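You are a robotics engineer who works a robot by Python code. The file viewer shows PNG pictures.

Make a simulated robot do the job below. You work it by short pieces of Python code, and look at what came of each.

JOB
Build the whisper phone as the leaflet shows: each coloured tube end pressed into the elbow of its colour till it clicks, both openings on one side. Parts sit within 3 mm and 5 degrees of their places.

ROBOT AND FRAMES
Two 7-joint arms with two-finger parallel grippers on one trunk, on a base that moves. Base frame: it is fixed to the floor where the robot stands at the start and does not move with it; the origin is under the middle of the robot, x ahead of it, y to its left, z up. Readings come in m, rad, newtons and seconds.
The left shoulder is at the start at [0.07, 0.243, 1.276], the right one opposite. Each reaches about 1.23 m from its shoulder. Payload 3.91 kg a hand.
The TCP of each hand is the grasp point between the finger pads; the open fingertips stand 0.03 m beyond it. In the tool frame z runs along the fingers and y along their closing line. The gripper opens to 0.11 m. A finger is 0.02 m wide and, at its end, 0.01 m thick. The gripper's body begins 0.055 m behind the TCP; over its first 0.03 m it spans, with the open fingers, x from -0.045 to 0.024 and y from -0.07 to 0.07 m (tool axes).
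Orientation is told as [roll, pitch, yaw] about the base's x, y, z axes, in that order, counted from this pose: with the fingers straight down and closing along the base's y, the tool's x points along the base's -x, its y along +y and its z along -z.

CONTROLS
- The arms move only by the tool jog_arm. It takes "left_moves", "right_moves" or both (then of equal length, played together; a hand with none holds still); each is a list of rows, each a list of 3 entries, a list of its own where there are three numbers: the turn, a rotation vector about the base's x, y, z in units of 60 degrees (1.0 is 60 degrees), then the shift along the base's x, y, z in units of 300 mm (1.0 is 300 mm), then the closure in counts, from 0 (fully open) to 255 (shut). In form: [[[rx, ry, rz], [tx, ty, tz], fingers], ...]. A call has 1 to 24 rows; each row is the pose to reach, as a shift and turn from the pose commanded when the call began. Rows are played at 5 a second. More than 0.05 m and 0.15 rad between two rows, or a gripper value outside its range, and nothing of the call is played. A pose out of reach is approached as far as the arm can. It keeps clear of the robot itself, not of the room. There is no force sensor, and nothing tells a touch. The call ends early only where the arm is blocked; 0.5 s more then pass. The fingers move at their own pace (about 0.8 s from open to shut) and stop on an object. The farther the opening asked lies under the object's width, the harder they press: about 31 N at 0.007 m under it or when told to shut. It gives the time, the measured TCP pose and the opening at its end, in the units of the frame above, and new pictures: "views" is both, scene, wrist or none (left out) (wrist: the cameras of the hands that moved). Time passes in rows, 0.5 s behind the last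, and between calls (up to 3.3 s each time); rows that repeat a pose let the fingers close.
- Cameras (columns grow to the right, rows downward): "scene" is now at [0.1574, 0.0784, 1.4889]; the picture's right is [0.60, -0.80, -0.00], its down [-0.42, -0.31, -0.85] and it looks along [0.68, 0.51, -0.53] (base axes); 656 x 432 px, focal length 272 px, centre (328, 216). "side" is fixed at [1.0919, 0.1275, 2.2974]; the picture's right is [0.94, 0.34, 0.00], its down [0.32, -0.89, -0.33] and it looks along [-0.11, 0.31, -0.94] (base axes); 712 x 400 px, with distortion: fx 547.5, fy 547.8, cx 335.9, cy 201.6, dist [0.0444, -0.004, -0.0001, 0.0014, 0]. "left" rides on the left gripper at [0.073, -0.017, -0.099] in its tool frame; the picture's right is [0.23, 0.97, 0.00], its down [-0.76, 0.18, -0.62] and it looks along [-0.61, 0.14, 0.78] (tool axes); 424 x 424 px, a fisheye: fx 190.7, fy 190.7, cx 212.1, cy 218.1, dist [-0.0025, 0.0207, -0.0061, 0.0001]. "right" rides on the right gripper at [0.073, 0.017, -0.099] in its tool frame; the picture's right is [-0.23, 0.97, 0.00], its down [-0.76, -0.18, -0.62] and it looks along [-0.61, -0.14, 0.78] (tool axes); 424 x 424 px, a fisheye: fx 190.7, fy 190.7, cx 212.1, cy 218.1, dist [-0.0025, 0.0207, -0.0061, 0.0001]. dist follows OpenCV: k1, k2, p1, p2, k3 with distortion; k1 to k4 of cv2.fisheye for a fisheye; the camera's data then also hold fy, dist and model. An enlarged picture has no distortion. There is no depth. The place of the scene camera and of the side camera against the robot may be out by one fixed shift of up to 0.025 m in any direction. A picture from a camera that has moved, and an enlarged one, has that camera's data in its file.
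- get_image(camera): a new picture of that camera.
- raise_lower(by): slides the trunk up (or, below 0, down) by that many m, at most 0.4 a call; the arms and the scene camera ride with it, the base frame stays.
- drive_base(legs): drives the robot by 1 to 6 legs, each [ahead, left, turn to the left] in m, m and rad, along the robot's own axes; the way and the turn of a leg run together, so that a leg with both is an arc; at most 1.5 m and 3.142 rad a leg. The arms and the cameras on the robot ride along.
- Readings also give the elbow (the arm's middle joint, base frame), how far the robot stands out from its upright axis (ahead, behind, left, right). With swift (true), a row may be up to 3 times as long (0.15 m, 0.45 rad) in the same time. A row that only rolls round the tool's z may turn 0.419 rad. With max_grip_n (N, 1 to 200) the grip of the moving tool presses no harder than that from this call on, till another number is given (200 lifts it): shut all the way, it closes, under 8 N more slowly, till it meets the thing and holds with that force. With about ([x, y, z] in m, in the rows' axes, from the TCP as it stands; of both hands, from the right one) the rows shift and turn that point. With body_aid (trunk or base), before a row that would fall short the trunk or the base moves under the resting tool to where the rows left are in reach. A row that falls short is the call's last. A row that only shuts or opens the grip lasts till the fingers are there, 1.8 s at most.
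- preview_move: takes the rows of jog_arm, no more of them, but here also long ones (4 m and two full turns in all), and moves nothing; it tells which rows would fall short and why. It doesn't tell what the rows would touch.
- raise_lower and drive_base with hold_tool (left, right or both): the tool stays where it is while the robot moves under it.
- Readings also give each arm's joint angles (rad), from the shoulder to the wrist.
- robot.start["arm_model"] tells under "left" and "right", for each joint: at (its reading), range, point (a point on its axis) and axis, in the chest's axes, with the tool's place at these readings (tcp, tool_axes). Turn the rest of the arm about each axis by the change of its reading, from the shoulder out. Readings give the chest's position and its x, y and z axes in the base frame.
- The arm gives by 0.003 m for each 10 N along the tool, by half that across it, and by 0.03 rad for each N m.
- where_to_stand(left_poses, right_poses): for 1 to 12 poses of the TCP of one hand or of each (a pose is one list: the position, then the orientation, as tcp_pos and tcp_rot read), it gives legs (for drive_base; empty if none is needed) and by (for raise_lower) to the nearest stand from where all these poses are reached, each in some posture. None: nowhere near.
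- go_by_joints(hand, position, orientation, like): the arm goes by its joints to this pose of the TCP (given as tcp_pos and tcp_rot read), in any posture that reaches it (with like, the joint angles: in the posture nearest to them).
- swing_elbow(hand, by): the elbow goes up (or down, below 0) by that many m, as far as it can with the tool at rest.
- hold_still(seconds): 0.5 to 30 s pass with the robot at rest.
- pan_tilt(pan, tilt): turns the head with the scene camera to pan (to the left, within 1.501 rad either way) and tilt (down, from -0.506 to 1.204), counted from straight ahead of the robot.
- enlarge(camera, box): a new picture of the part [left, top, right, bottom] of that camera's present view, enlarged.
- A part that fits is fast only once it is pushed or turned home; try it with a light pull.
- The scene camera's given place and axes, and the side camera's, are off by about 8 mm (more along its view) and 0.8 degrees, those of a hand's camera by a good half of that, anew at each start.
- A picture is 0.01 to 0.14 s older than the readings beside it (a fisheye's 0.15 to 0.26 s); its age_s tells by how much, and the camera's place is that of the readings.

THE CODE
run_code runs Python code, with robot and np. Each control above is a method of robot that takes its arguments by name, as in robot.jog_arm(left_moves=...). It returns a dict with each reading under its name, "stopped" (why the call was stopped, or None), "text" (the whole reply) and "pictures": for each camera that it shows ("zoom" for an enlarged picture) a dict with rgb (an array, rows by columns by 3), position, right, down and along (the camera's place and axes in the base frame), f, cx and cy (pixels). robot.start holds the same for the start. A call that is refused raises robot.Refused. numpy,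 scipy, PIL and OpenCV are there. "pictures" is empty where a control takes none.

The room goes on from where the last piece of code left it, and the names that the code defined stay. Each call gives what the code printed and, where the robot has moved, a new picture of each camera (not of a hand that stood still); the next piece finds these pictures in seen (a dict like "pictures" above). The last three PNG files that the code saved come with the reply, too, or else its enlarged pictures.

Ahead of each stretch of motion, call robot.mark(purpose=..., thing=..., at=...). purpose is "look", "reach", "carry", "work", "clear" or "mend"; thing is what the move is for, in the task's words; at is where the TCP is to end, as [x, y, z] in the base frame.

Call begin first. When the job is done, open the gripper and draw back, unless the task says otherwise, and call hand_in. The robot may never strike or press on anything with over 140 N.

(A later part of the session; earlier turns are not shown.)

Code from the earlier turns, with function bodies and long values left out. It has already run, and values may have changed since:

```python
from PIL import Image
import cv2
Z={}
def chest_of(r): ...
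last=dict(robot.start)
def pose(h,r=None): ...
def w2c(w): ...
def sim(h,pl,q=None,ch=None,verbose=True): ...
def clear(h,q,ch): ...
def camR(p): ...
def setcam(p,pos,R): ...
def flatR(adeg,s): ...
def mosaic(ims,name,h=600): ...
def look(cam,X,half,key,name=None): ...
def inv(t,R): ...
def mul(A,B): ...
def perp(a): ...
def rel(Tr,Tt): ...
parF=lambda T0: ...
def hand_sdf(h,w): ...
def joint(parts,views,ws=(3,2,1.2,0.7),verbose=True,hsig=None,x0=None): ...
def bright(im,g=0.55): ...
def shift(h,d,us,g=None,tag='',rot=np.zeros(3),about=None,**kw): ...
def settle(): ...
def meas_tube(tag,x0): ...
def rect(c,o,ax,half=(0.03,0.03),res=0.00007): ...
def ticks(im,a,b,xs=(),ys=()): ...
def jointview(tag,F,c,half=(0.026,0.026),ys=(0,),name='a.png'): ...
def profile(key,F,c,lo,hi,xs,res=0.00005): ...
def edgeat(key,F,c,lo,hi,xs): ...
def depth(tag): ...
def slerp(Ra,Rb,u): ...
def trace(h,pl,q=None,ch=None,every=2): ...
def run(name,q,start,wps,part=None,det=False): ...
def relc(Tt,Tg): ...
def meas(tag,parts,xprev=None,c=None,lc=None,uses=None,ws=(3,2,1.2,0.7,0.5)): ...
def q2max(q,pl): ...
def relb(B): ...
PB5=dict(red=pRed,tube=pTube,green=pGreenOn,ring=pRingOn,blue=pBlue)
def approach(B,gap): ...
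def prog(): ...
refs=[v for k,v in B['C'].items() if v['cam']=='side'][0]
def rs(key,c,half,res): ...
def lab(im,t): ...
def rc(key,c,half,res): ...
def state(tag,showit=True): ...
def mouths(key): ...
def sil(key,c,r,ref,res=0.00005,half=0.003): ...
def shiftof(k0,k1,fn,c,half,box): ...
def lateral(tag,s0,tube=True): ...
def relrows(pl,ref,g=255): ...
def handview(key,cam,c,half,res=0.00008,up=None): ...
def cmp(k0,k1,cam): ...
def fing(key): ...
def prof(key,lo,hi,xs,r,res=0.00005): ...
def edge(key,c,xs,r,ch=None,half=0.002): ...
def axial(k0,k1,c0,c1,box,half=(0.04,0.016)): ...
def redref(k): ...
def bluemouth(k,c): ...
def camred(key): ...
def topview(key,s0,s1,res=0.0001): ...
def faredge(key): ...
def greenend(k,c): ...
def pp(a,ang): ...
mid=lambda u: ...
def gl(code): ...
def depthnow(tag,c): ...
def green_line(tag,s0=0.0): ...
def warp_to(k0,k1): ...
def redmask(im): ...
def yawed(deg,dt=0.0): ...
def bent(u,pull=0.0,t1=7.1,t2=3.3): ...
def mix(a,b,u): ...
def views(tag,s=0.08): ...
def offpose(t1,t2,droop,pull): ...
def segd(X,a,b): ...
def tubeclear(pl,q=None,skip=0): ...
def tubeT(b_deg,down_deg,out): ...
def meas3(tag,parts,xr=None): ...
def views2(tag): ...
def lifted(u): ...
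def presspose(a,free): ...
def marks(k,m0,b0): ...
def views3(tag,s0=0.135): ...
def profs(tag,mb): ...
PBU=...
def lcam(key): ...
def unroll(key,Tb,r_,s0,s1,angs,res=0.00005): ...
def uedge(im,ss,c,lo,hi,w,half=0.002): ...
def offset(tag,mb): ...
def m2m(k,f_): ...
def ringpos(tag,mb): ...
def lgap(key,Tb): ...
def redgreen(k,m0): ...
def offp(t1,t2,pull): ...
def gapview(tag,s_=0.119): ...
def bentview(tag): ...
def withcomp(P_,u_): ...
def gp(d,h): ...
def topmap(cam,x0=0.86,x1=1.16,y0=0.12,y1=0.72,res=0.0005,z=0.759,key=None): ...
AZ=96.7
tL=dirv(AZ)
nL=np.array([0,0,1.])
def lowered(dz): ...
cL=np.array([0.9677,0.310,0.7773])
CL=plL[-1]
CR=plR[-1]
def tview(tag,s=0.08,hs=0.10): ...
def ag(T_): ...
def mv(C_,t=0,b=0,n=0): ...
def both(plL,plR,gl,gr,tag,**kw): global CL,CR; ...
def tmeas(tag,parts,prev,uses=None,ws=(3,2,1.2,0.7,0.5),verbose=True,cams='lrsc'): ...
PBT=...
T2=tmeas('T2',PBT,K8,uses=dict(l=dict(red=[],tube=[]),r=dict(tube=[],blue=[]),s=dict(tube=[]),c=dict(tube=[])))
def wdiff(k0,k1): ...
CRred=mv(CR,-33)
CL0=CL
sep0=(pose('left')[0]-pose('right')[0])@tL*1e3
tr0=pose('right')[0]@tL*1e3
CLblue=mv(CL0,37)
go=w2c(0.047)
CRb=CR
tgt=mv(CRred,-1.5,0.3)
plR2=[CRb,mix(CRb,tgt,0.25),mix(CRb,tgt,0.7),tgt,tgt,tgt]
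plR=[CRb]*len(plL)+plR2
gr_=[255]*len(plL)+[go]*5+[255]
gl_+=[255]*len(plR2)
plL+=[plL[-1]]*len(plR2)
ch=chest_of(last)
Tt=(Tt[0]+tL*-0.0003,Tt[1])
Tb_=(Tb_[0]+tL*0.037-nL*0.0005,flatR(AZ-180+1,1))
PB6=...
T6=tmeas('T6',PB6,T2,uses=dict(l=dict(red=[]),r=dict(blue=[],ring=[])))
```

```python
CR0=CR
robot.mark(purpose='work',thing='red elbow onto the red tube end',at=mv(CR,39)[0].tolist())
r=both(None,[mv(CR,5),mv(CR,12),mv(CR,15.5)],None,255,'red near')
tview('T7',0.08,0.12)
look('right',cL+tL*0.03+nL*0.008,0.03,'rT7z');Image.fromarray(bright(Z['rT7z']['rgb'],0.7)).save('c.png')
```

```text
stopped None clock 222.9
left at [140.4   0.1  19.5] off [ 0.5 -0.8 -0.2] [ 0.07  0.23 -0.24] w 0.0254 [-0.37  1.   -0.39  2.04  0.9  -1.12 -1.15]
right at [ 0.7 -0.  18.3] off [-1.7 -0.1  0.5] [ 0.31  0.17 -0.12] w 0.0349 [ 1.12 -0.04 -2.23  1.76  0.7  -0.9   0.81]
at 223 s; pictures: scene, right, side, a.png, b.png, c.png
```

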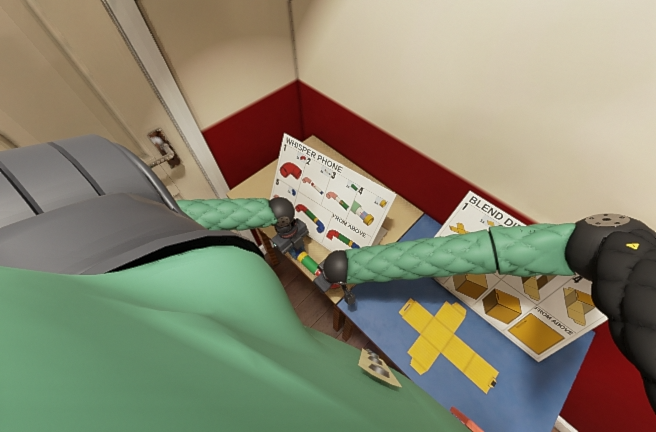

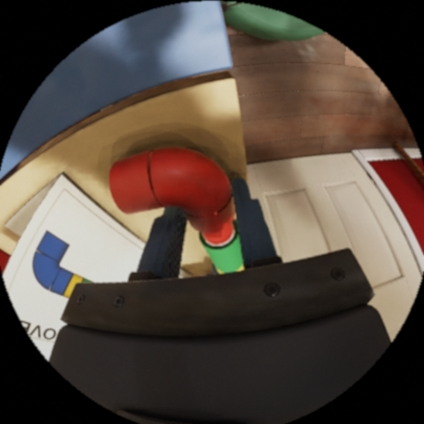

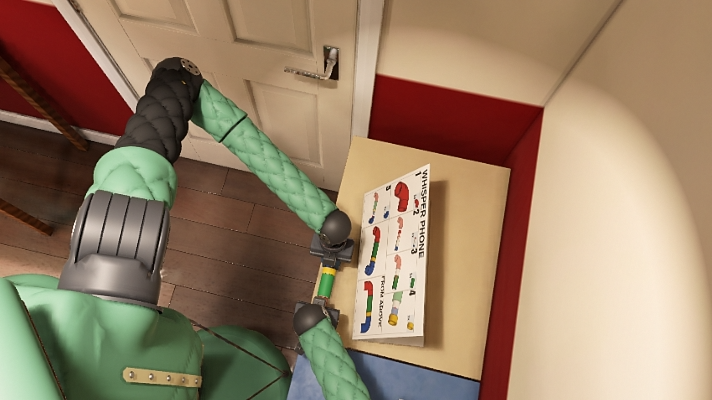

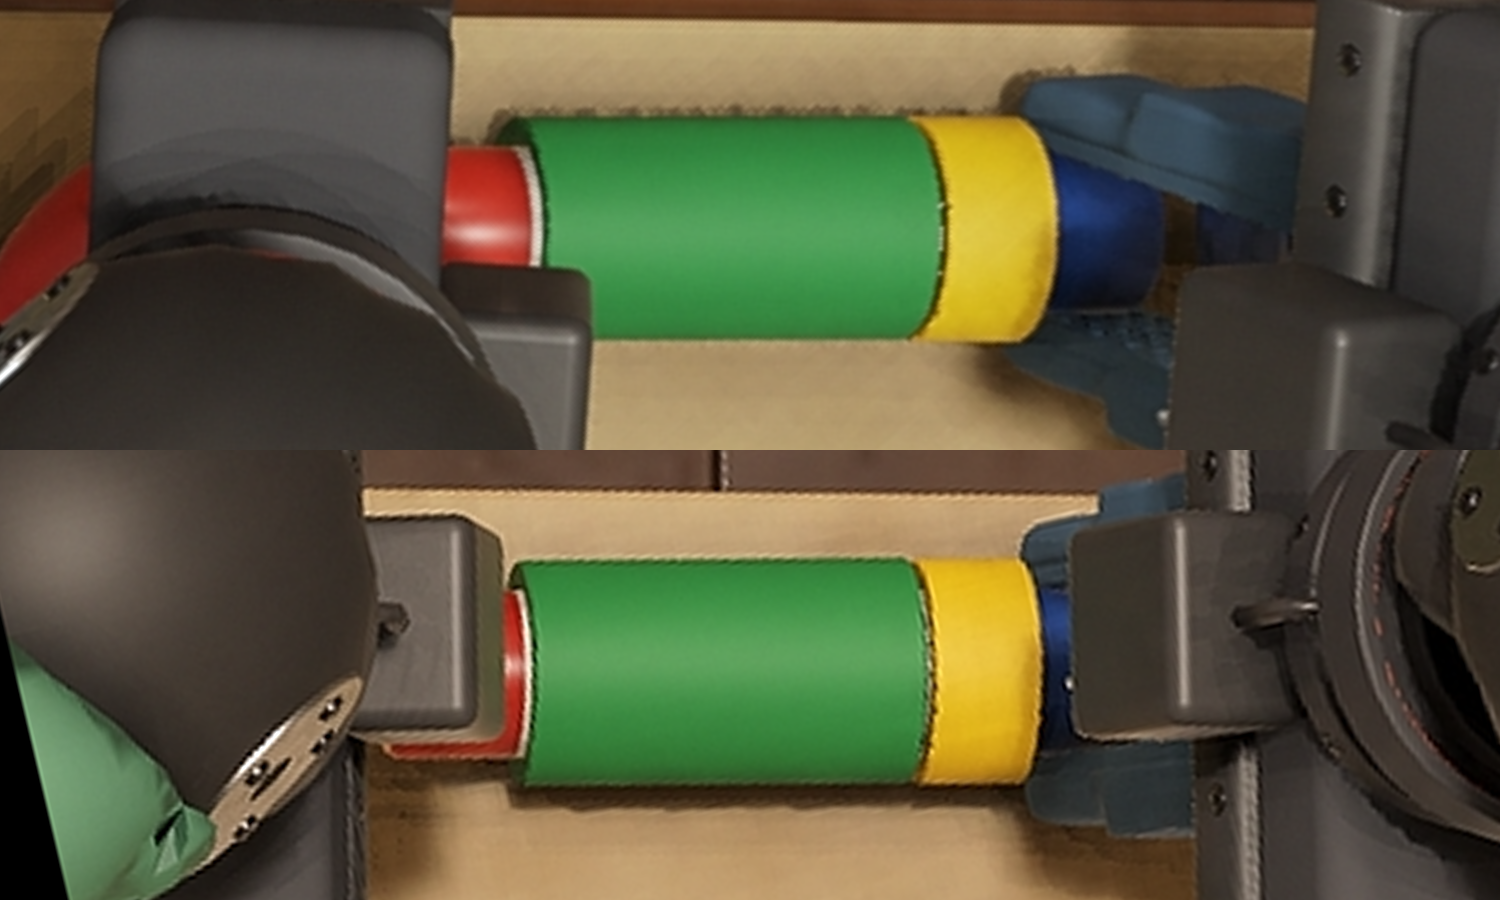

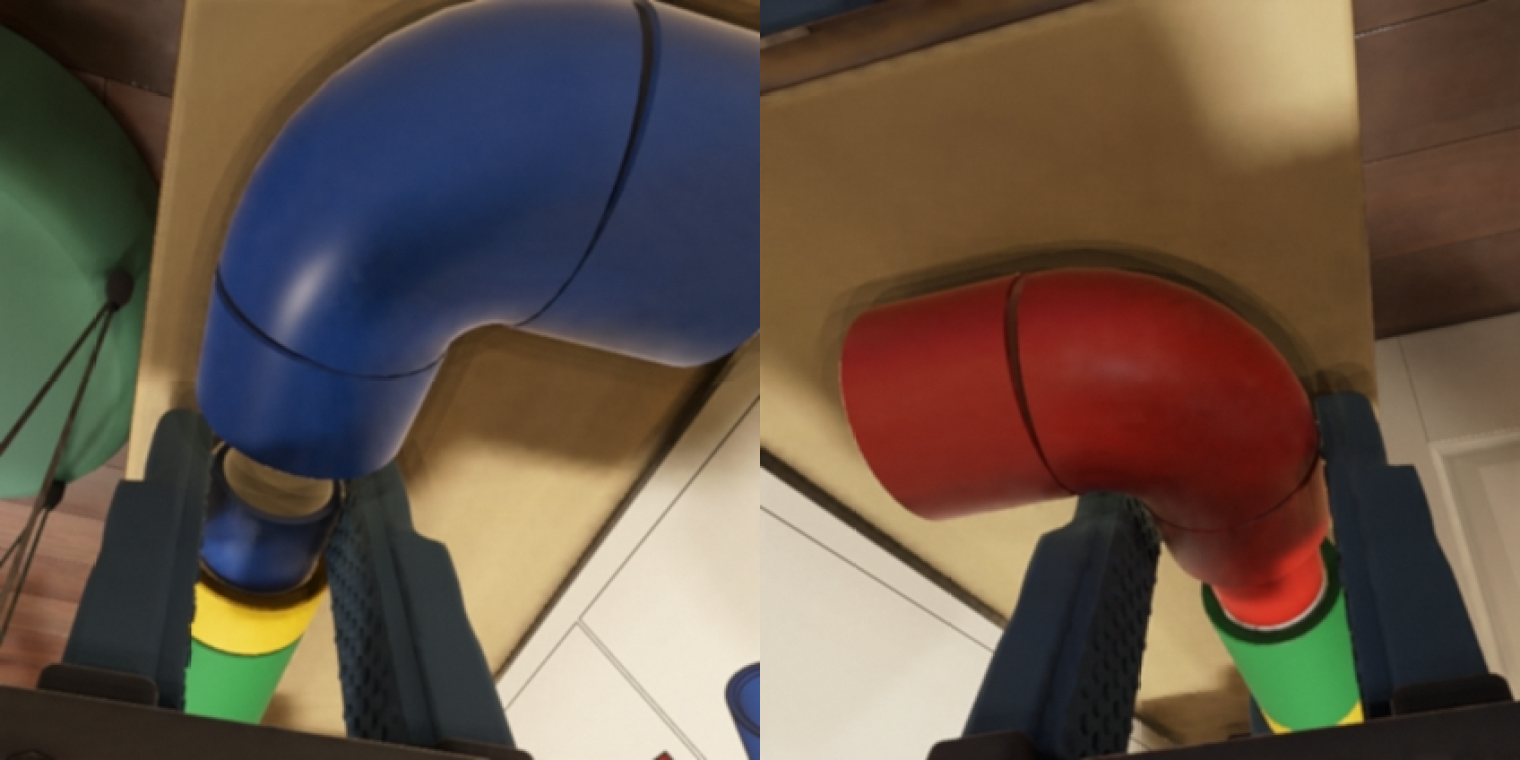

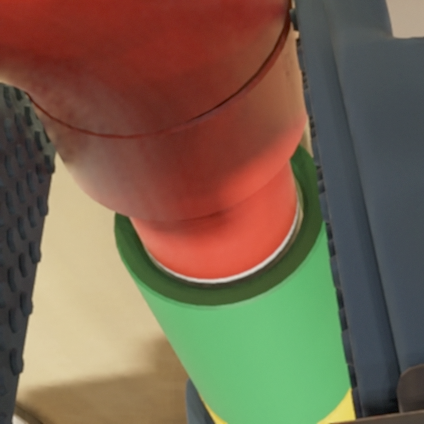

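```python
tl0=pose('left')[0]@tL*1e3
r=both(None,[mv(CR0,18),mv(CR0,21),mv(CR0,24)],None,255,'red on 1')
tview('T8',0.08,0.12)
def tshift(k0,k1,s,half=(0.012,0.012),b=0.0):
    """shift (t,b) in mm of what the side camera sees round the line point s"""
    c=cL+tL*s;g=lambda k:cv2.cvtColor(rect(setcam(Z[k],refs['position'],camR(refs)),c,tL,(0.04,half[1]+0.012),res=0.0001)[0],cv2.COLOR_RGB2GRAY).astype(np.float32)
    A_,B_=g(k0),g(k1);x0=int((0.04+b-half[0])/0.0001);tpl=A_[120:-120,x0:x0+int(2*half[0]/0.0001)]
    m=cv2.matchTemplate(B_,tpl,cv2.TM_CCOEFF_NORMED);_,v,_,(x,y)=cv2.minMaxLoc(m)
    return round(-(y-120)*0.1,2),round((x-x0)*0.1,2),round(v,3)
print('left hand moved',tshift('sT7','sT8',0.142,(0.02,0.012)),'ring',tshift('sT7','sT8',0.108,(0.024,0.006)))
```

```text
stopped None clock 223.8
left at [140.5   0.2  19.7] off [ 0.6 -0.7 -0. ] [ 0.07  0.23 -0.24] w 0.0254 [-0.37  1.   -0.39  2.04  0.9  -1.12 -1.15]
right at [ 9.3 -0.9 19.4] off [-1.6 -1.   1.6] [ 0.31  0.06 -0.12] w 0.0349 [ 1.12 -0.06 -2.23  1.75  0.71 -0.9   0.81]
left hand moved (-0.1, 0.0, 0.991) ring (0.0, 0.0, 0.999)
at 224 s; pictures: scene, right, side, a.png, b.png
```

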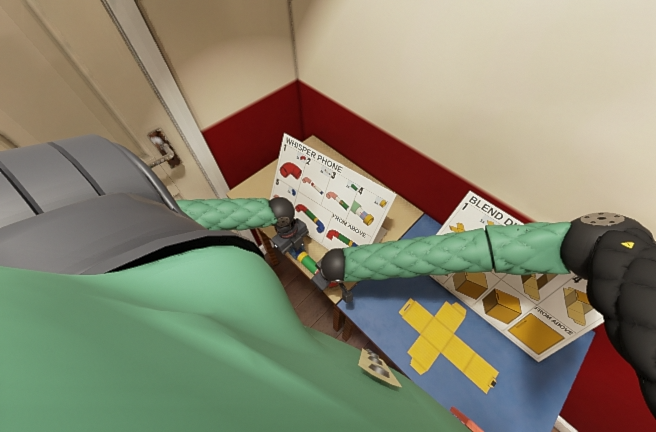

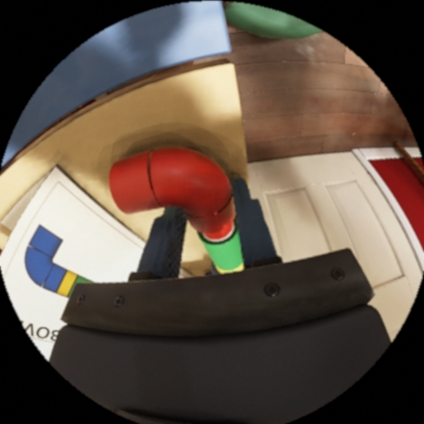

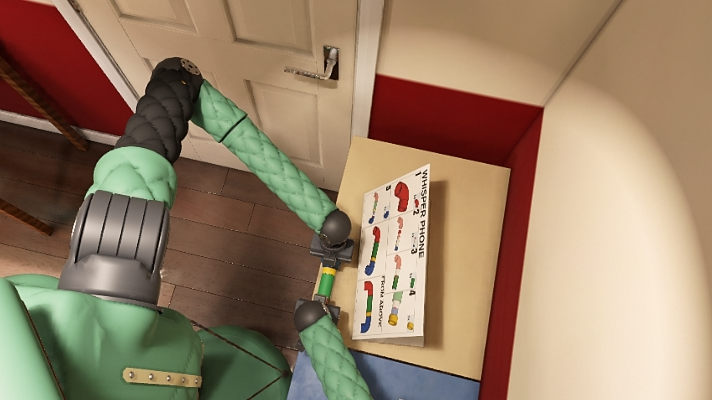

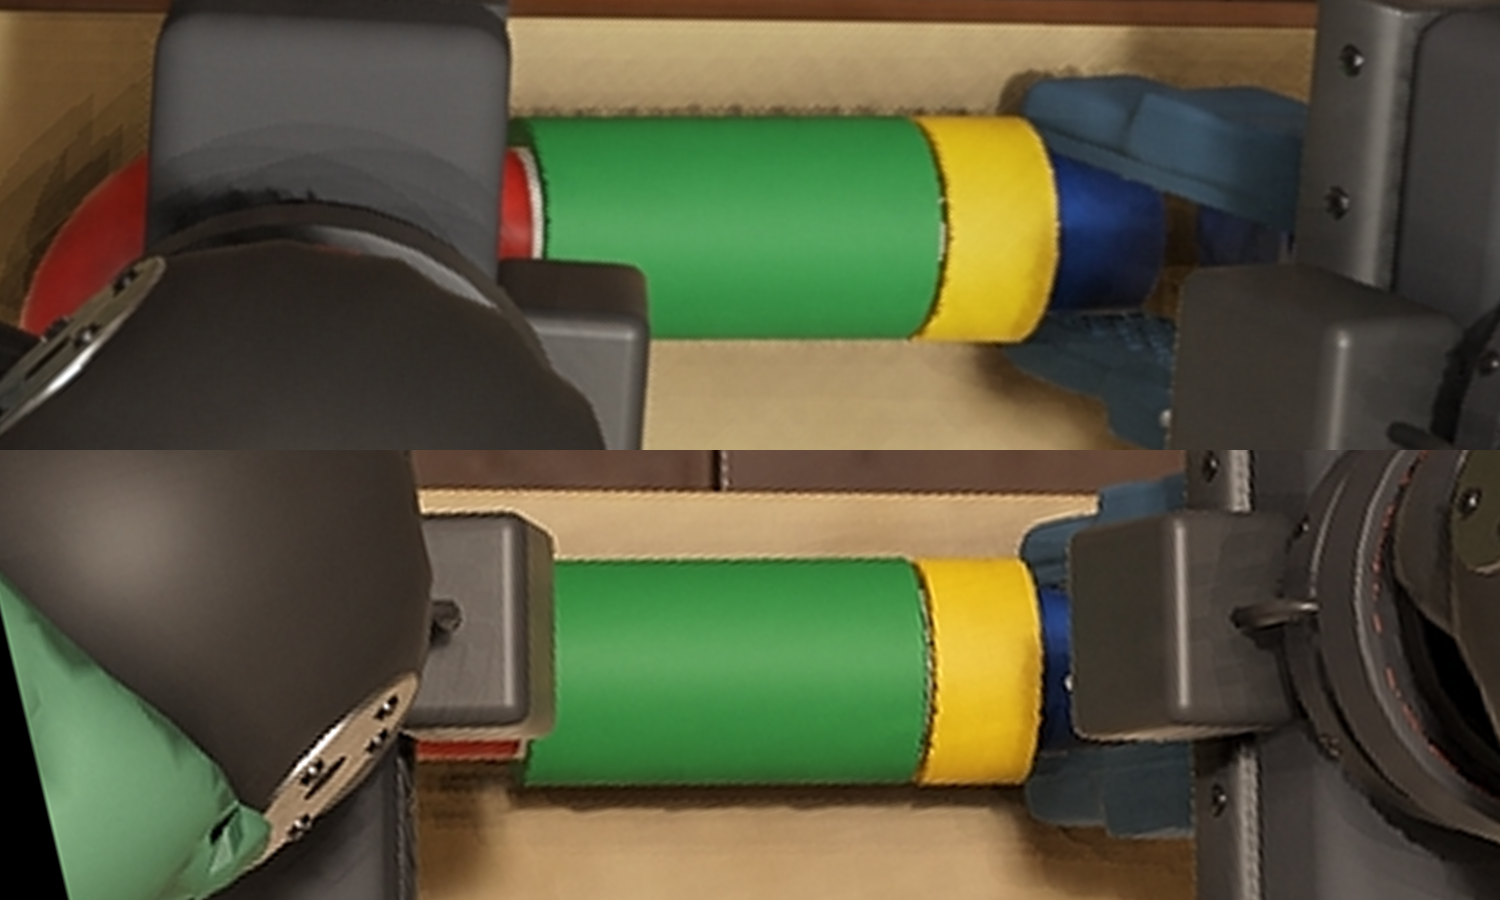

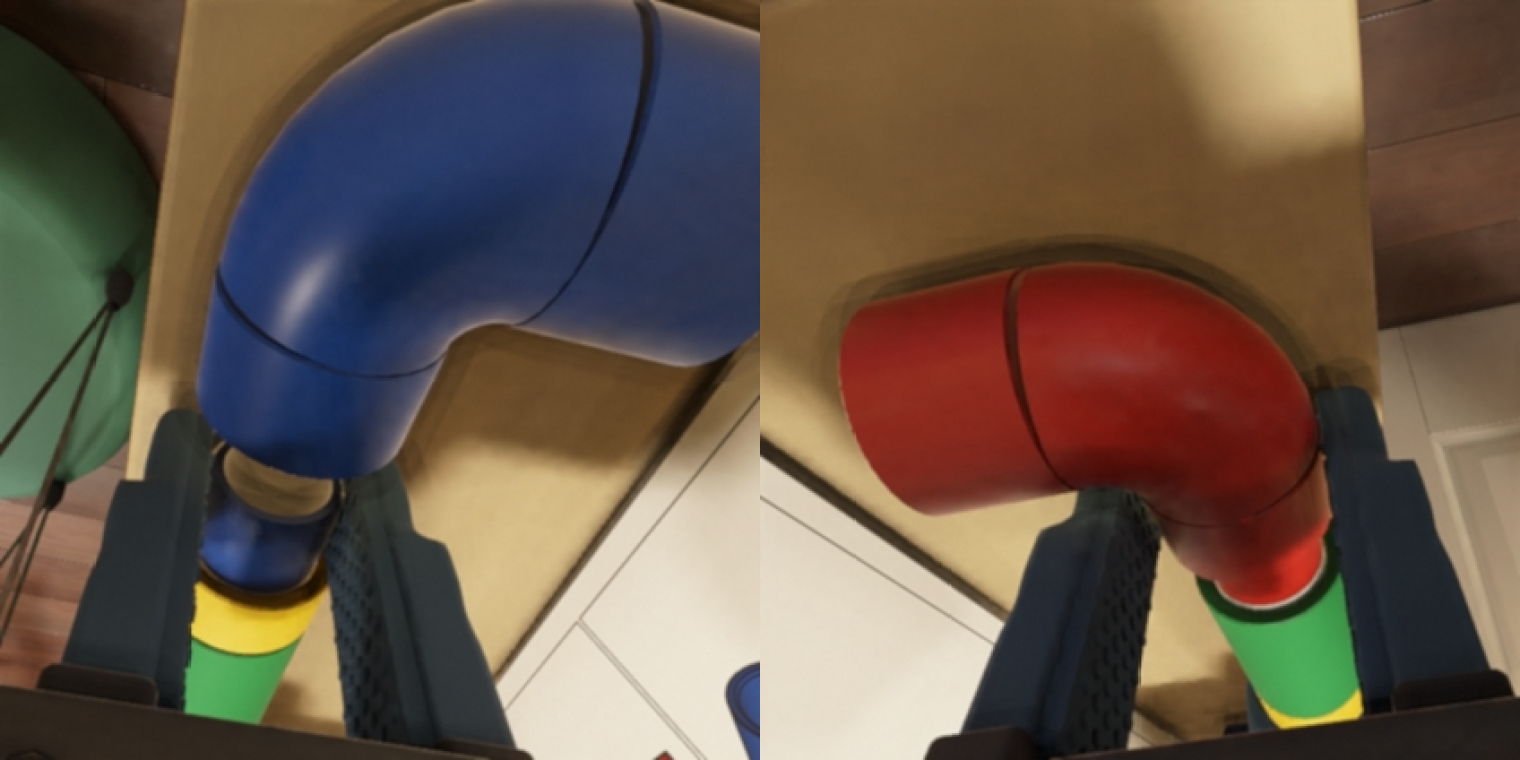

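```python
robot.mark(purpose='work',thing='red tube end into the red elbow, till it clicks',at=mv(CR0,42)[0].tolist())
r=both(None,[mv(CR0,a_,0.2,-0.2) for a_ in (30,36,39.5,42,44,46,46)],None,255,'press red T')
tview('T9',0.08,0.12)
print('left hand moved',tshift('sT7','sT9',0.142,(0.02,0.012)),'ring',tshift('sT7','sT9',0.108,(0.024,0.006)))
look('right',cL+tL*0.045+nL*0.008,0.03,'rT9z');Image.fromarray(bright(Z['rT9z']['rgb'],0.7)).save('c.png')
```

```text
stopped None clock 225.4
left at [142.8  -0.9  22.1] off [ 2.8 -1.8  2.4] [ 0.01  0.4  -0.57] w 0.0254 [-0.37  1.   -0.38  2.04  0.9  -1.12 -1.16]
right at [29.4  0.4 19.9] off [-3.5  0.2  2.3] [ 0.2  -0.06  0.08] w 0.0349 [ 1.13 -0.09 -2.22  1.71  0.74 -0.9   0.8 ]
left hand moved (2.6, 0.2, 0.978) ring (1.2, 0.4, 0.961)
at 225 s; pictures: scene, right, side, a.png, b.png, c.png
```

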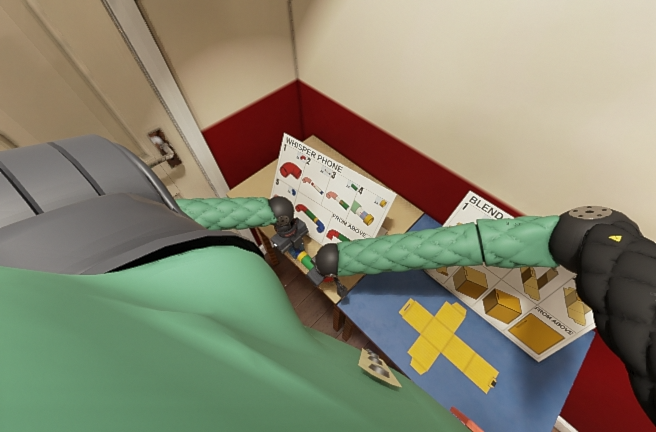

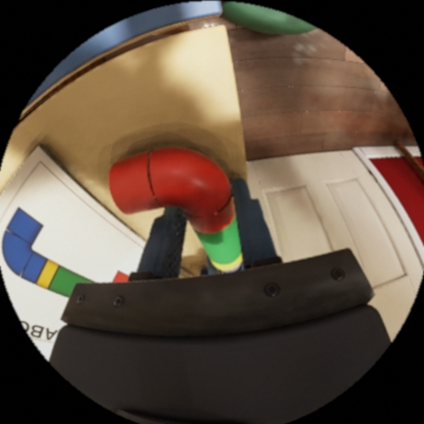

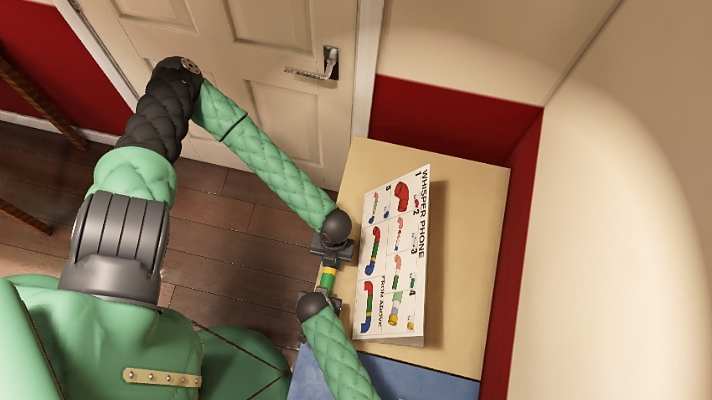

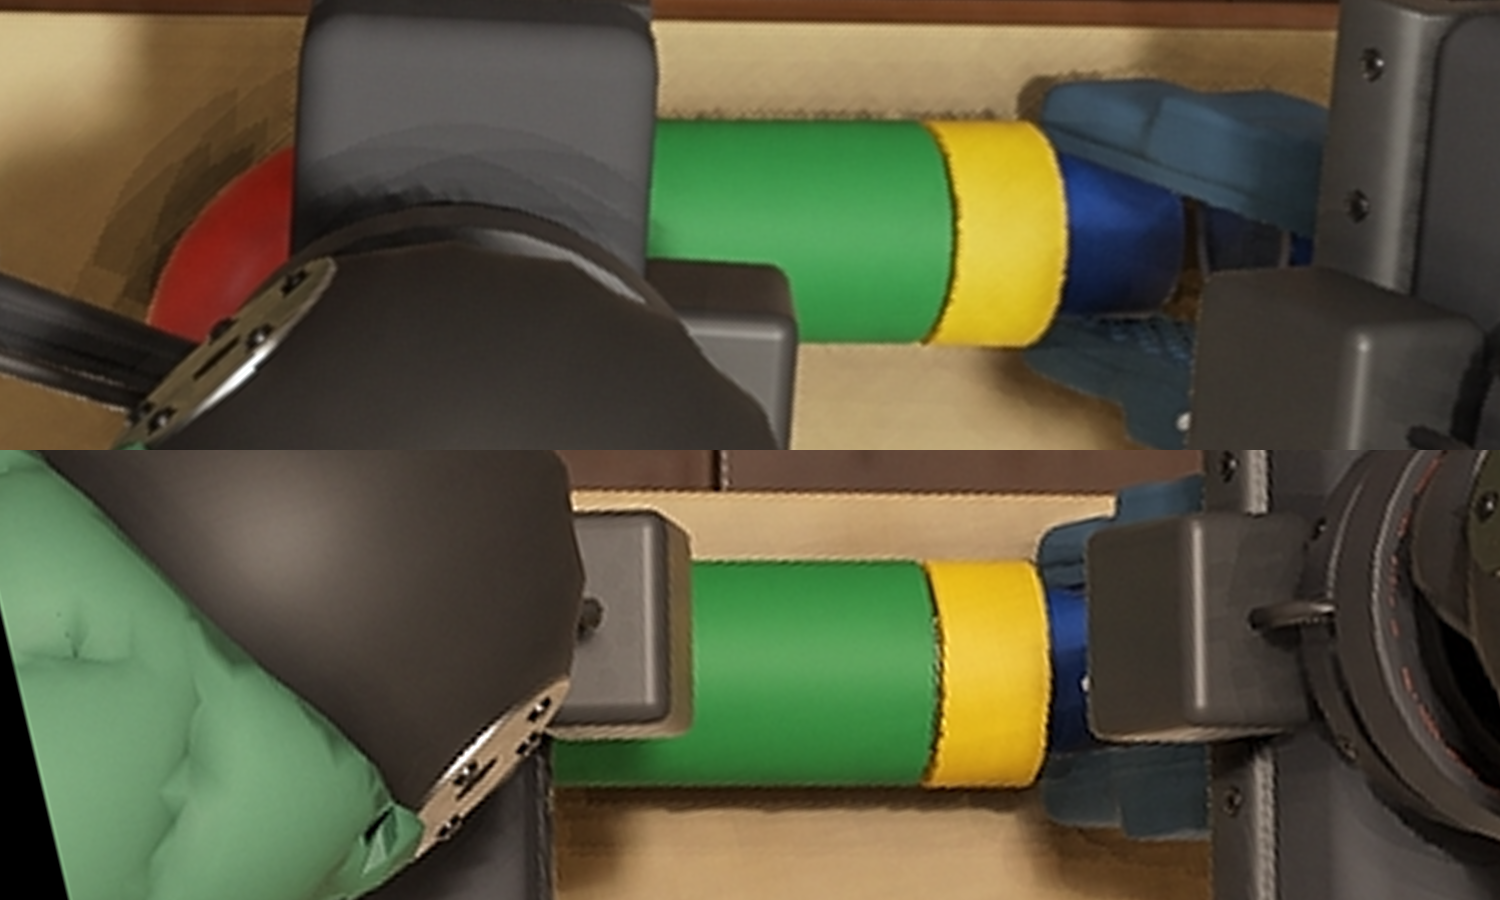

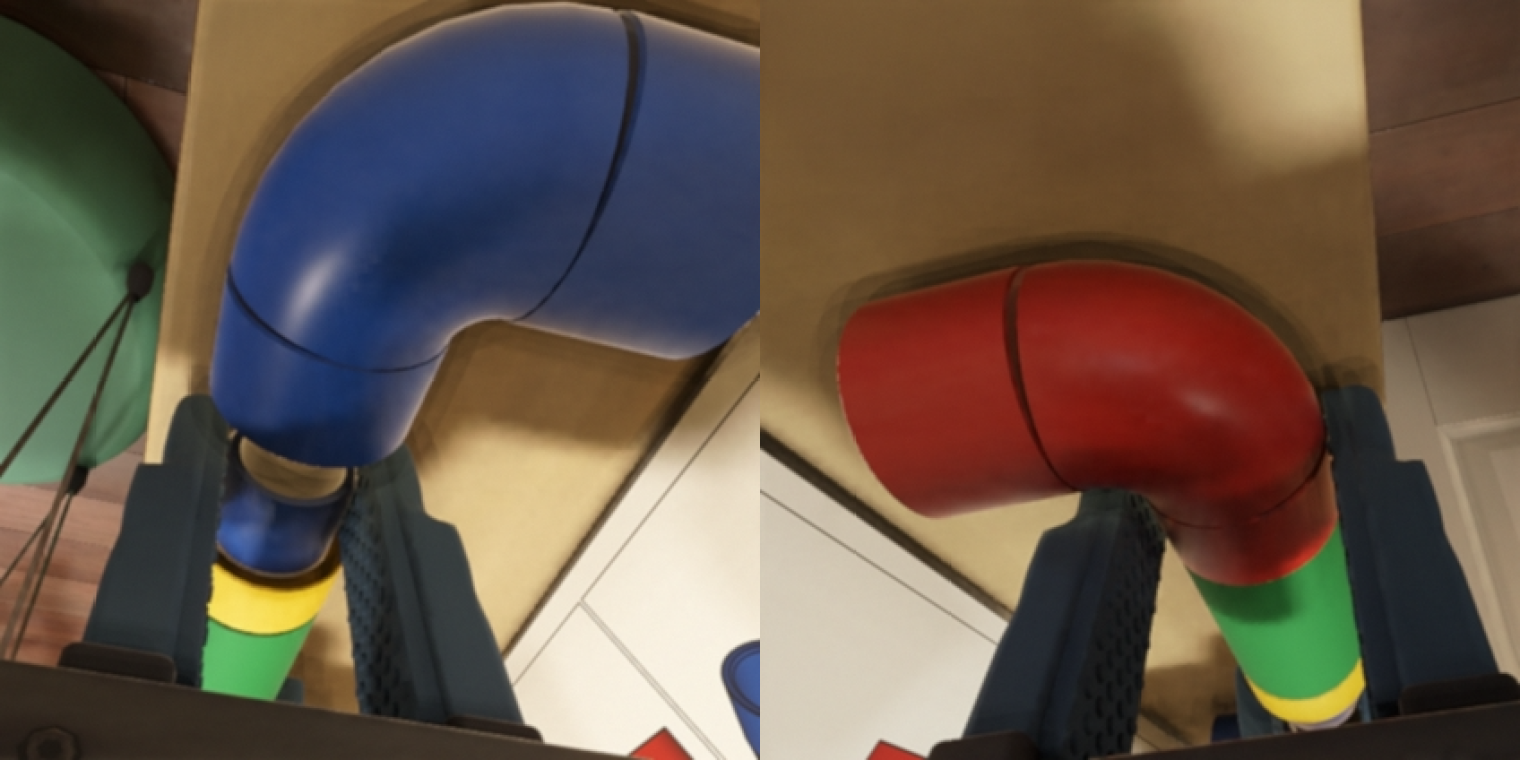

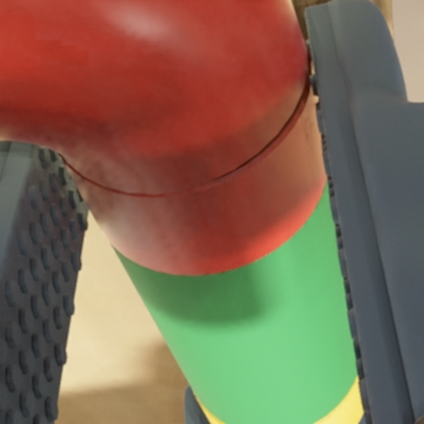

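```python
robot.mark(purpose='work',thing='light pull to check the red click',at=mv(CR0,38)[0].tolist())
r=both(None,[mv(CR0,a_,0.2,-0.2) for a_ in (43,40,38)],None,255,'pull red T2')
tview('TA',0.08,0.12)
def state(tag,ref='T7'):
    print(tag,'left hand',tshift('s'+ref,'s'+tag,0.142,(0.02,0.012)),'ring',tshift('s'+ref,'s'+tag,0.108,(0.024,0.006)),'right hand vs T9',tshift('sT9','s'+tag,0.062,(0.02,0.012),b=-0.007))
state('TA')
mosaic(wdiff('rT9','rTA')+wdiff('lT9','lTA'),'c.png',480)
```

```text
stopped None clock 226.5
left at [138.1  -0.4  21.5] off [-1.9 -1.3  1.8] [ 0.01  0.29 -0.57] w 0.0254 [-0.37  1.   -0.39  2.04  0.9  -1.12 -1.15]
right at [26.  -0.8 18.5] off [ 1.1 -1.   0.9] [-0.08  0.06  0.23] w 0.0349 [ 1.12 -0.09 -2.22  1.72  0.73 -0.9   0.8 ]
TA left hand (-1.1, -0.5, 0.982) ring (-0.2, -0.1, 0.899) right hand vs T9 (-4.1, -1.1, 0.97)
at 226 s; pictures: scene, right, left, side, a.png, b.png, c.png
```

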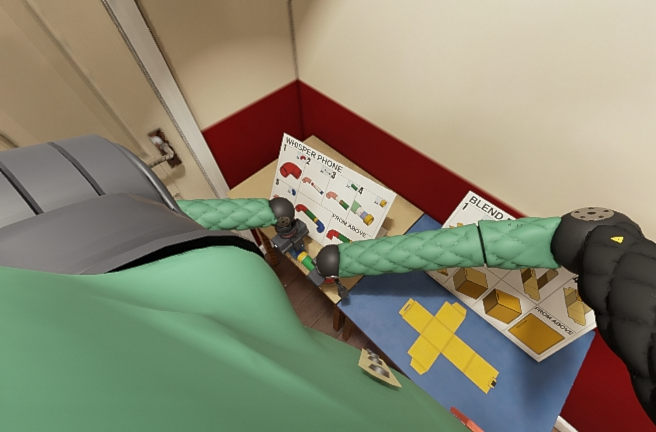

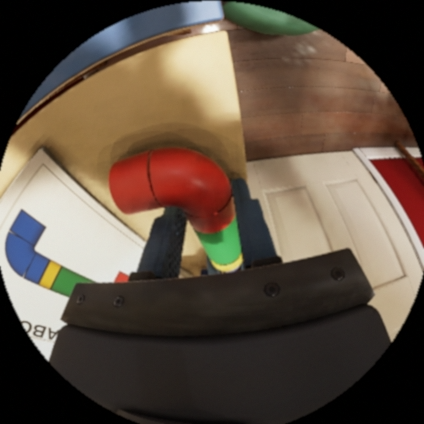

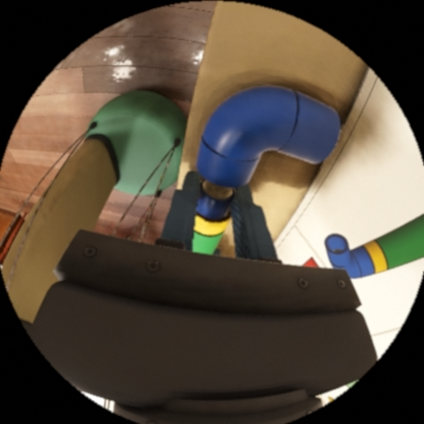

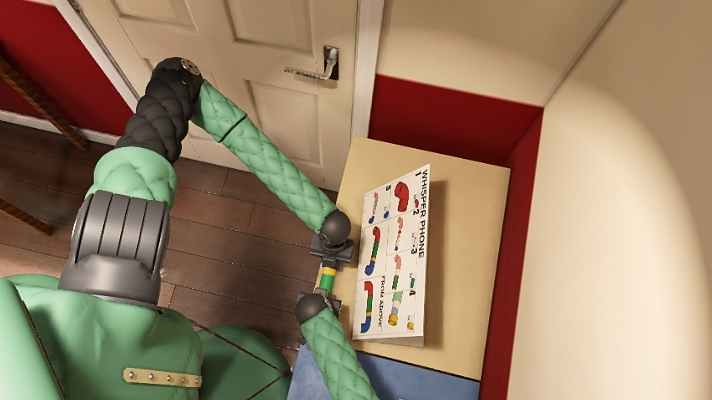

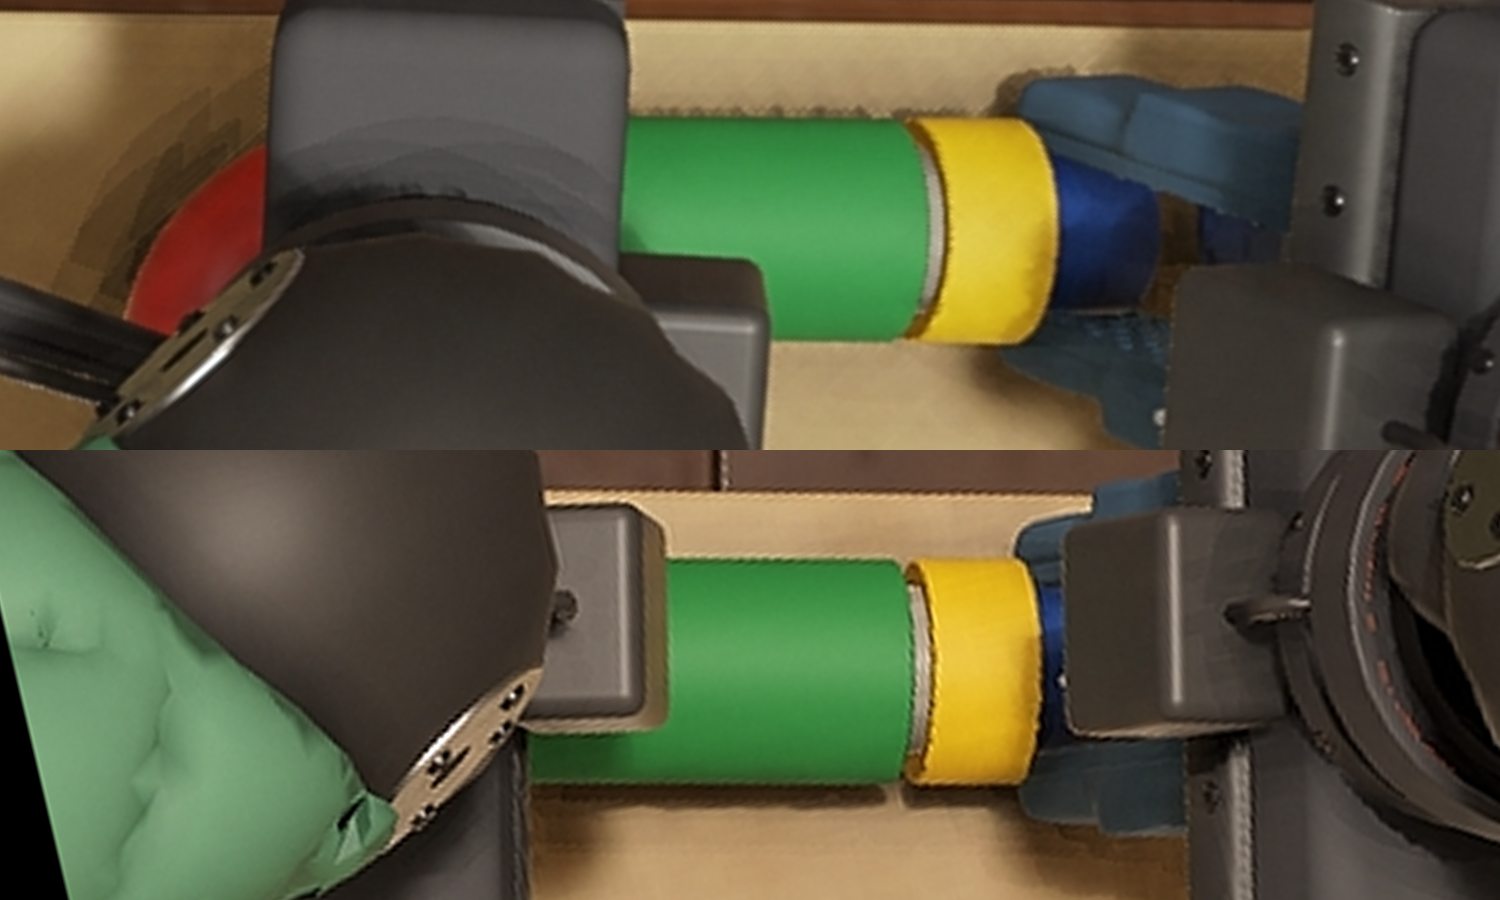

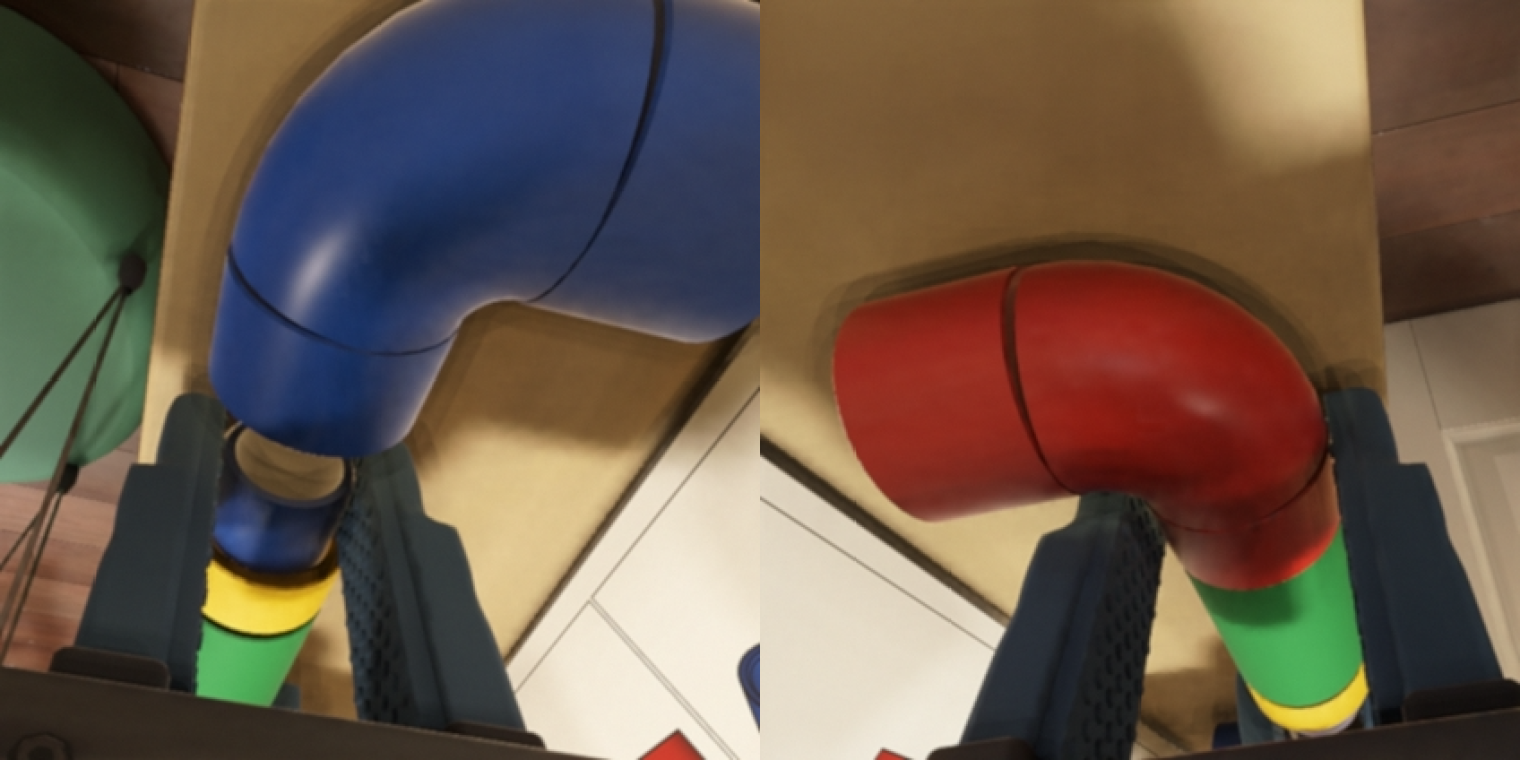

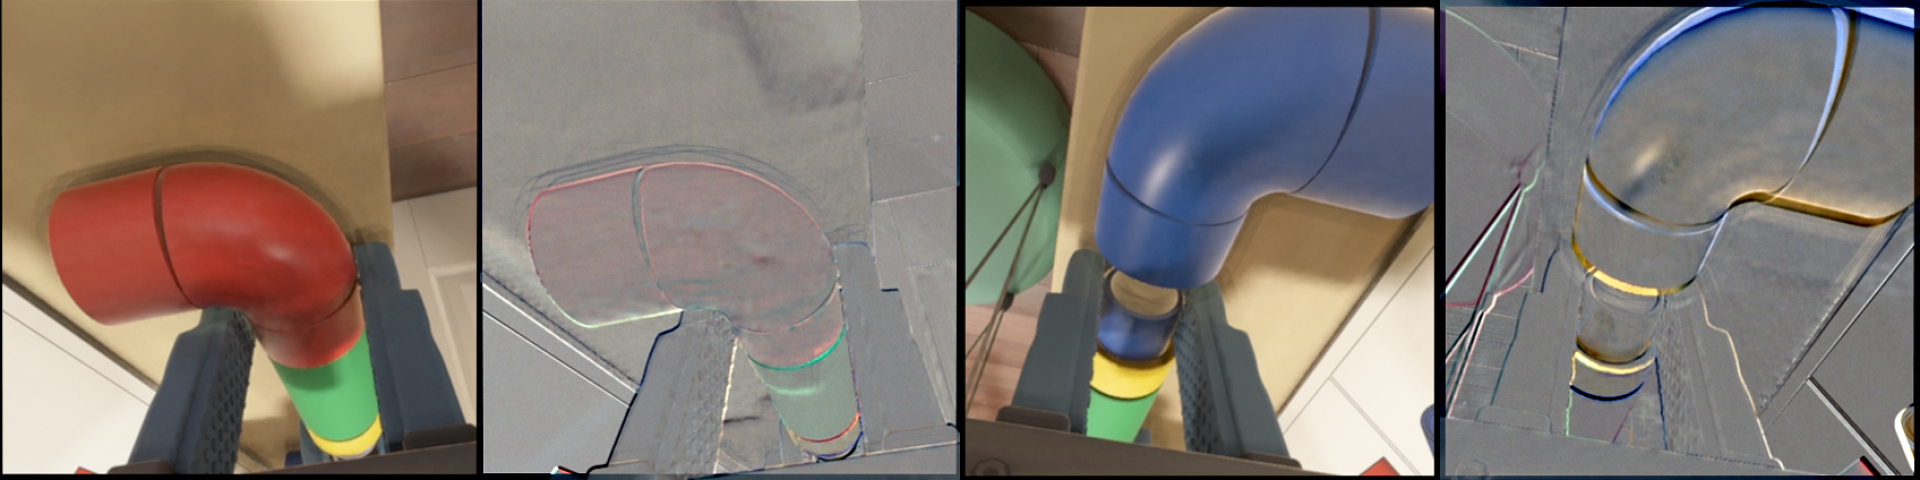

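```python
go=w2c(0.047);C_=CL;tgt=mv(CLblue,0,0.3)
robot.mark(purpose='reach',thing='blue elbow',at=tgt[0].tolist())
r=both([C_,mix(C_,tgt,0.25),mix(C_,tgt,0.7),tgt],None,go,None,'to blue T')
r=both([tgt],None,255,None,'light grip blue',max_grip_n=3)
tview('TB',0.09,0.12)
print('right hand vs T9',tshift('sT9','sTB',0.062,(0.02,0.012),b=-0.007))
mosaic(wdiff('rTA','rTB')+wdiff('lT5','lTB'),'c.png',480)
```

```text
stopped None clock 227.9
left at [174.6  -0.6  20.4] off [ 1.1 -1.2  0.7] [ 0.01  0.06 -0.46] w 0.0464 [-0.39  1.05 -0.36  2.01  0.96 -1.08 -1.2 ]
right at [24.6 -2.1 18.5] off [-0.3 -2.4  0.9] [-0.02  0.17  0.18] w 0.0349 [ 1.12 -0.08 -2.22  1.73  0.72 -0.9   0.8 ]
stopped None clock 229.3
left at [174.   -0.7  20.3] off [ 0.5 -1.3  0.6] [-0.15  0.12 -0.42] w 0.036 [-0.39  1.05 -0.36  2.01  0.96 -1.07 -1.2 ]
right at [24.4 -2.2 18.5] off [-0.5 -2.4  0.9] [-0.02  0.06  0.18] w 0.0349 [ 1.12 -0.08 -2.22  1.73  0.72 -0.9   0.8 ]
right hand vs T9 (-5.5, -0.9, 0.951)
at 229 s; pictures: scene, left, side, a.png, b.png, c.png
```

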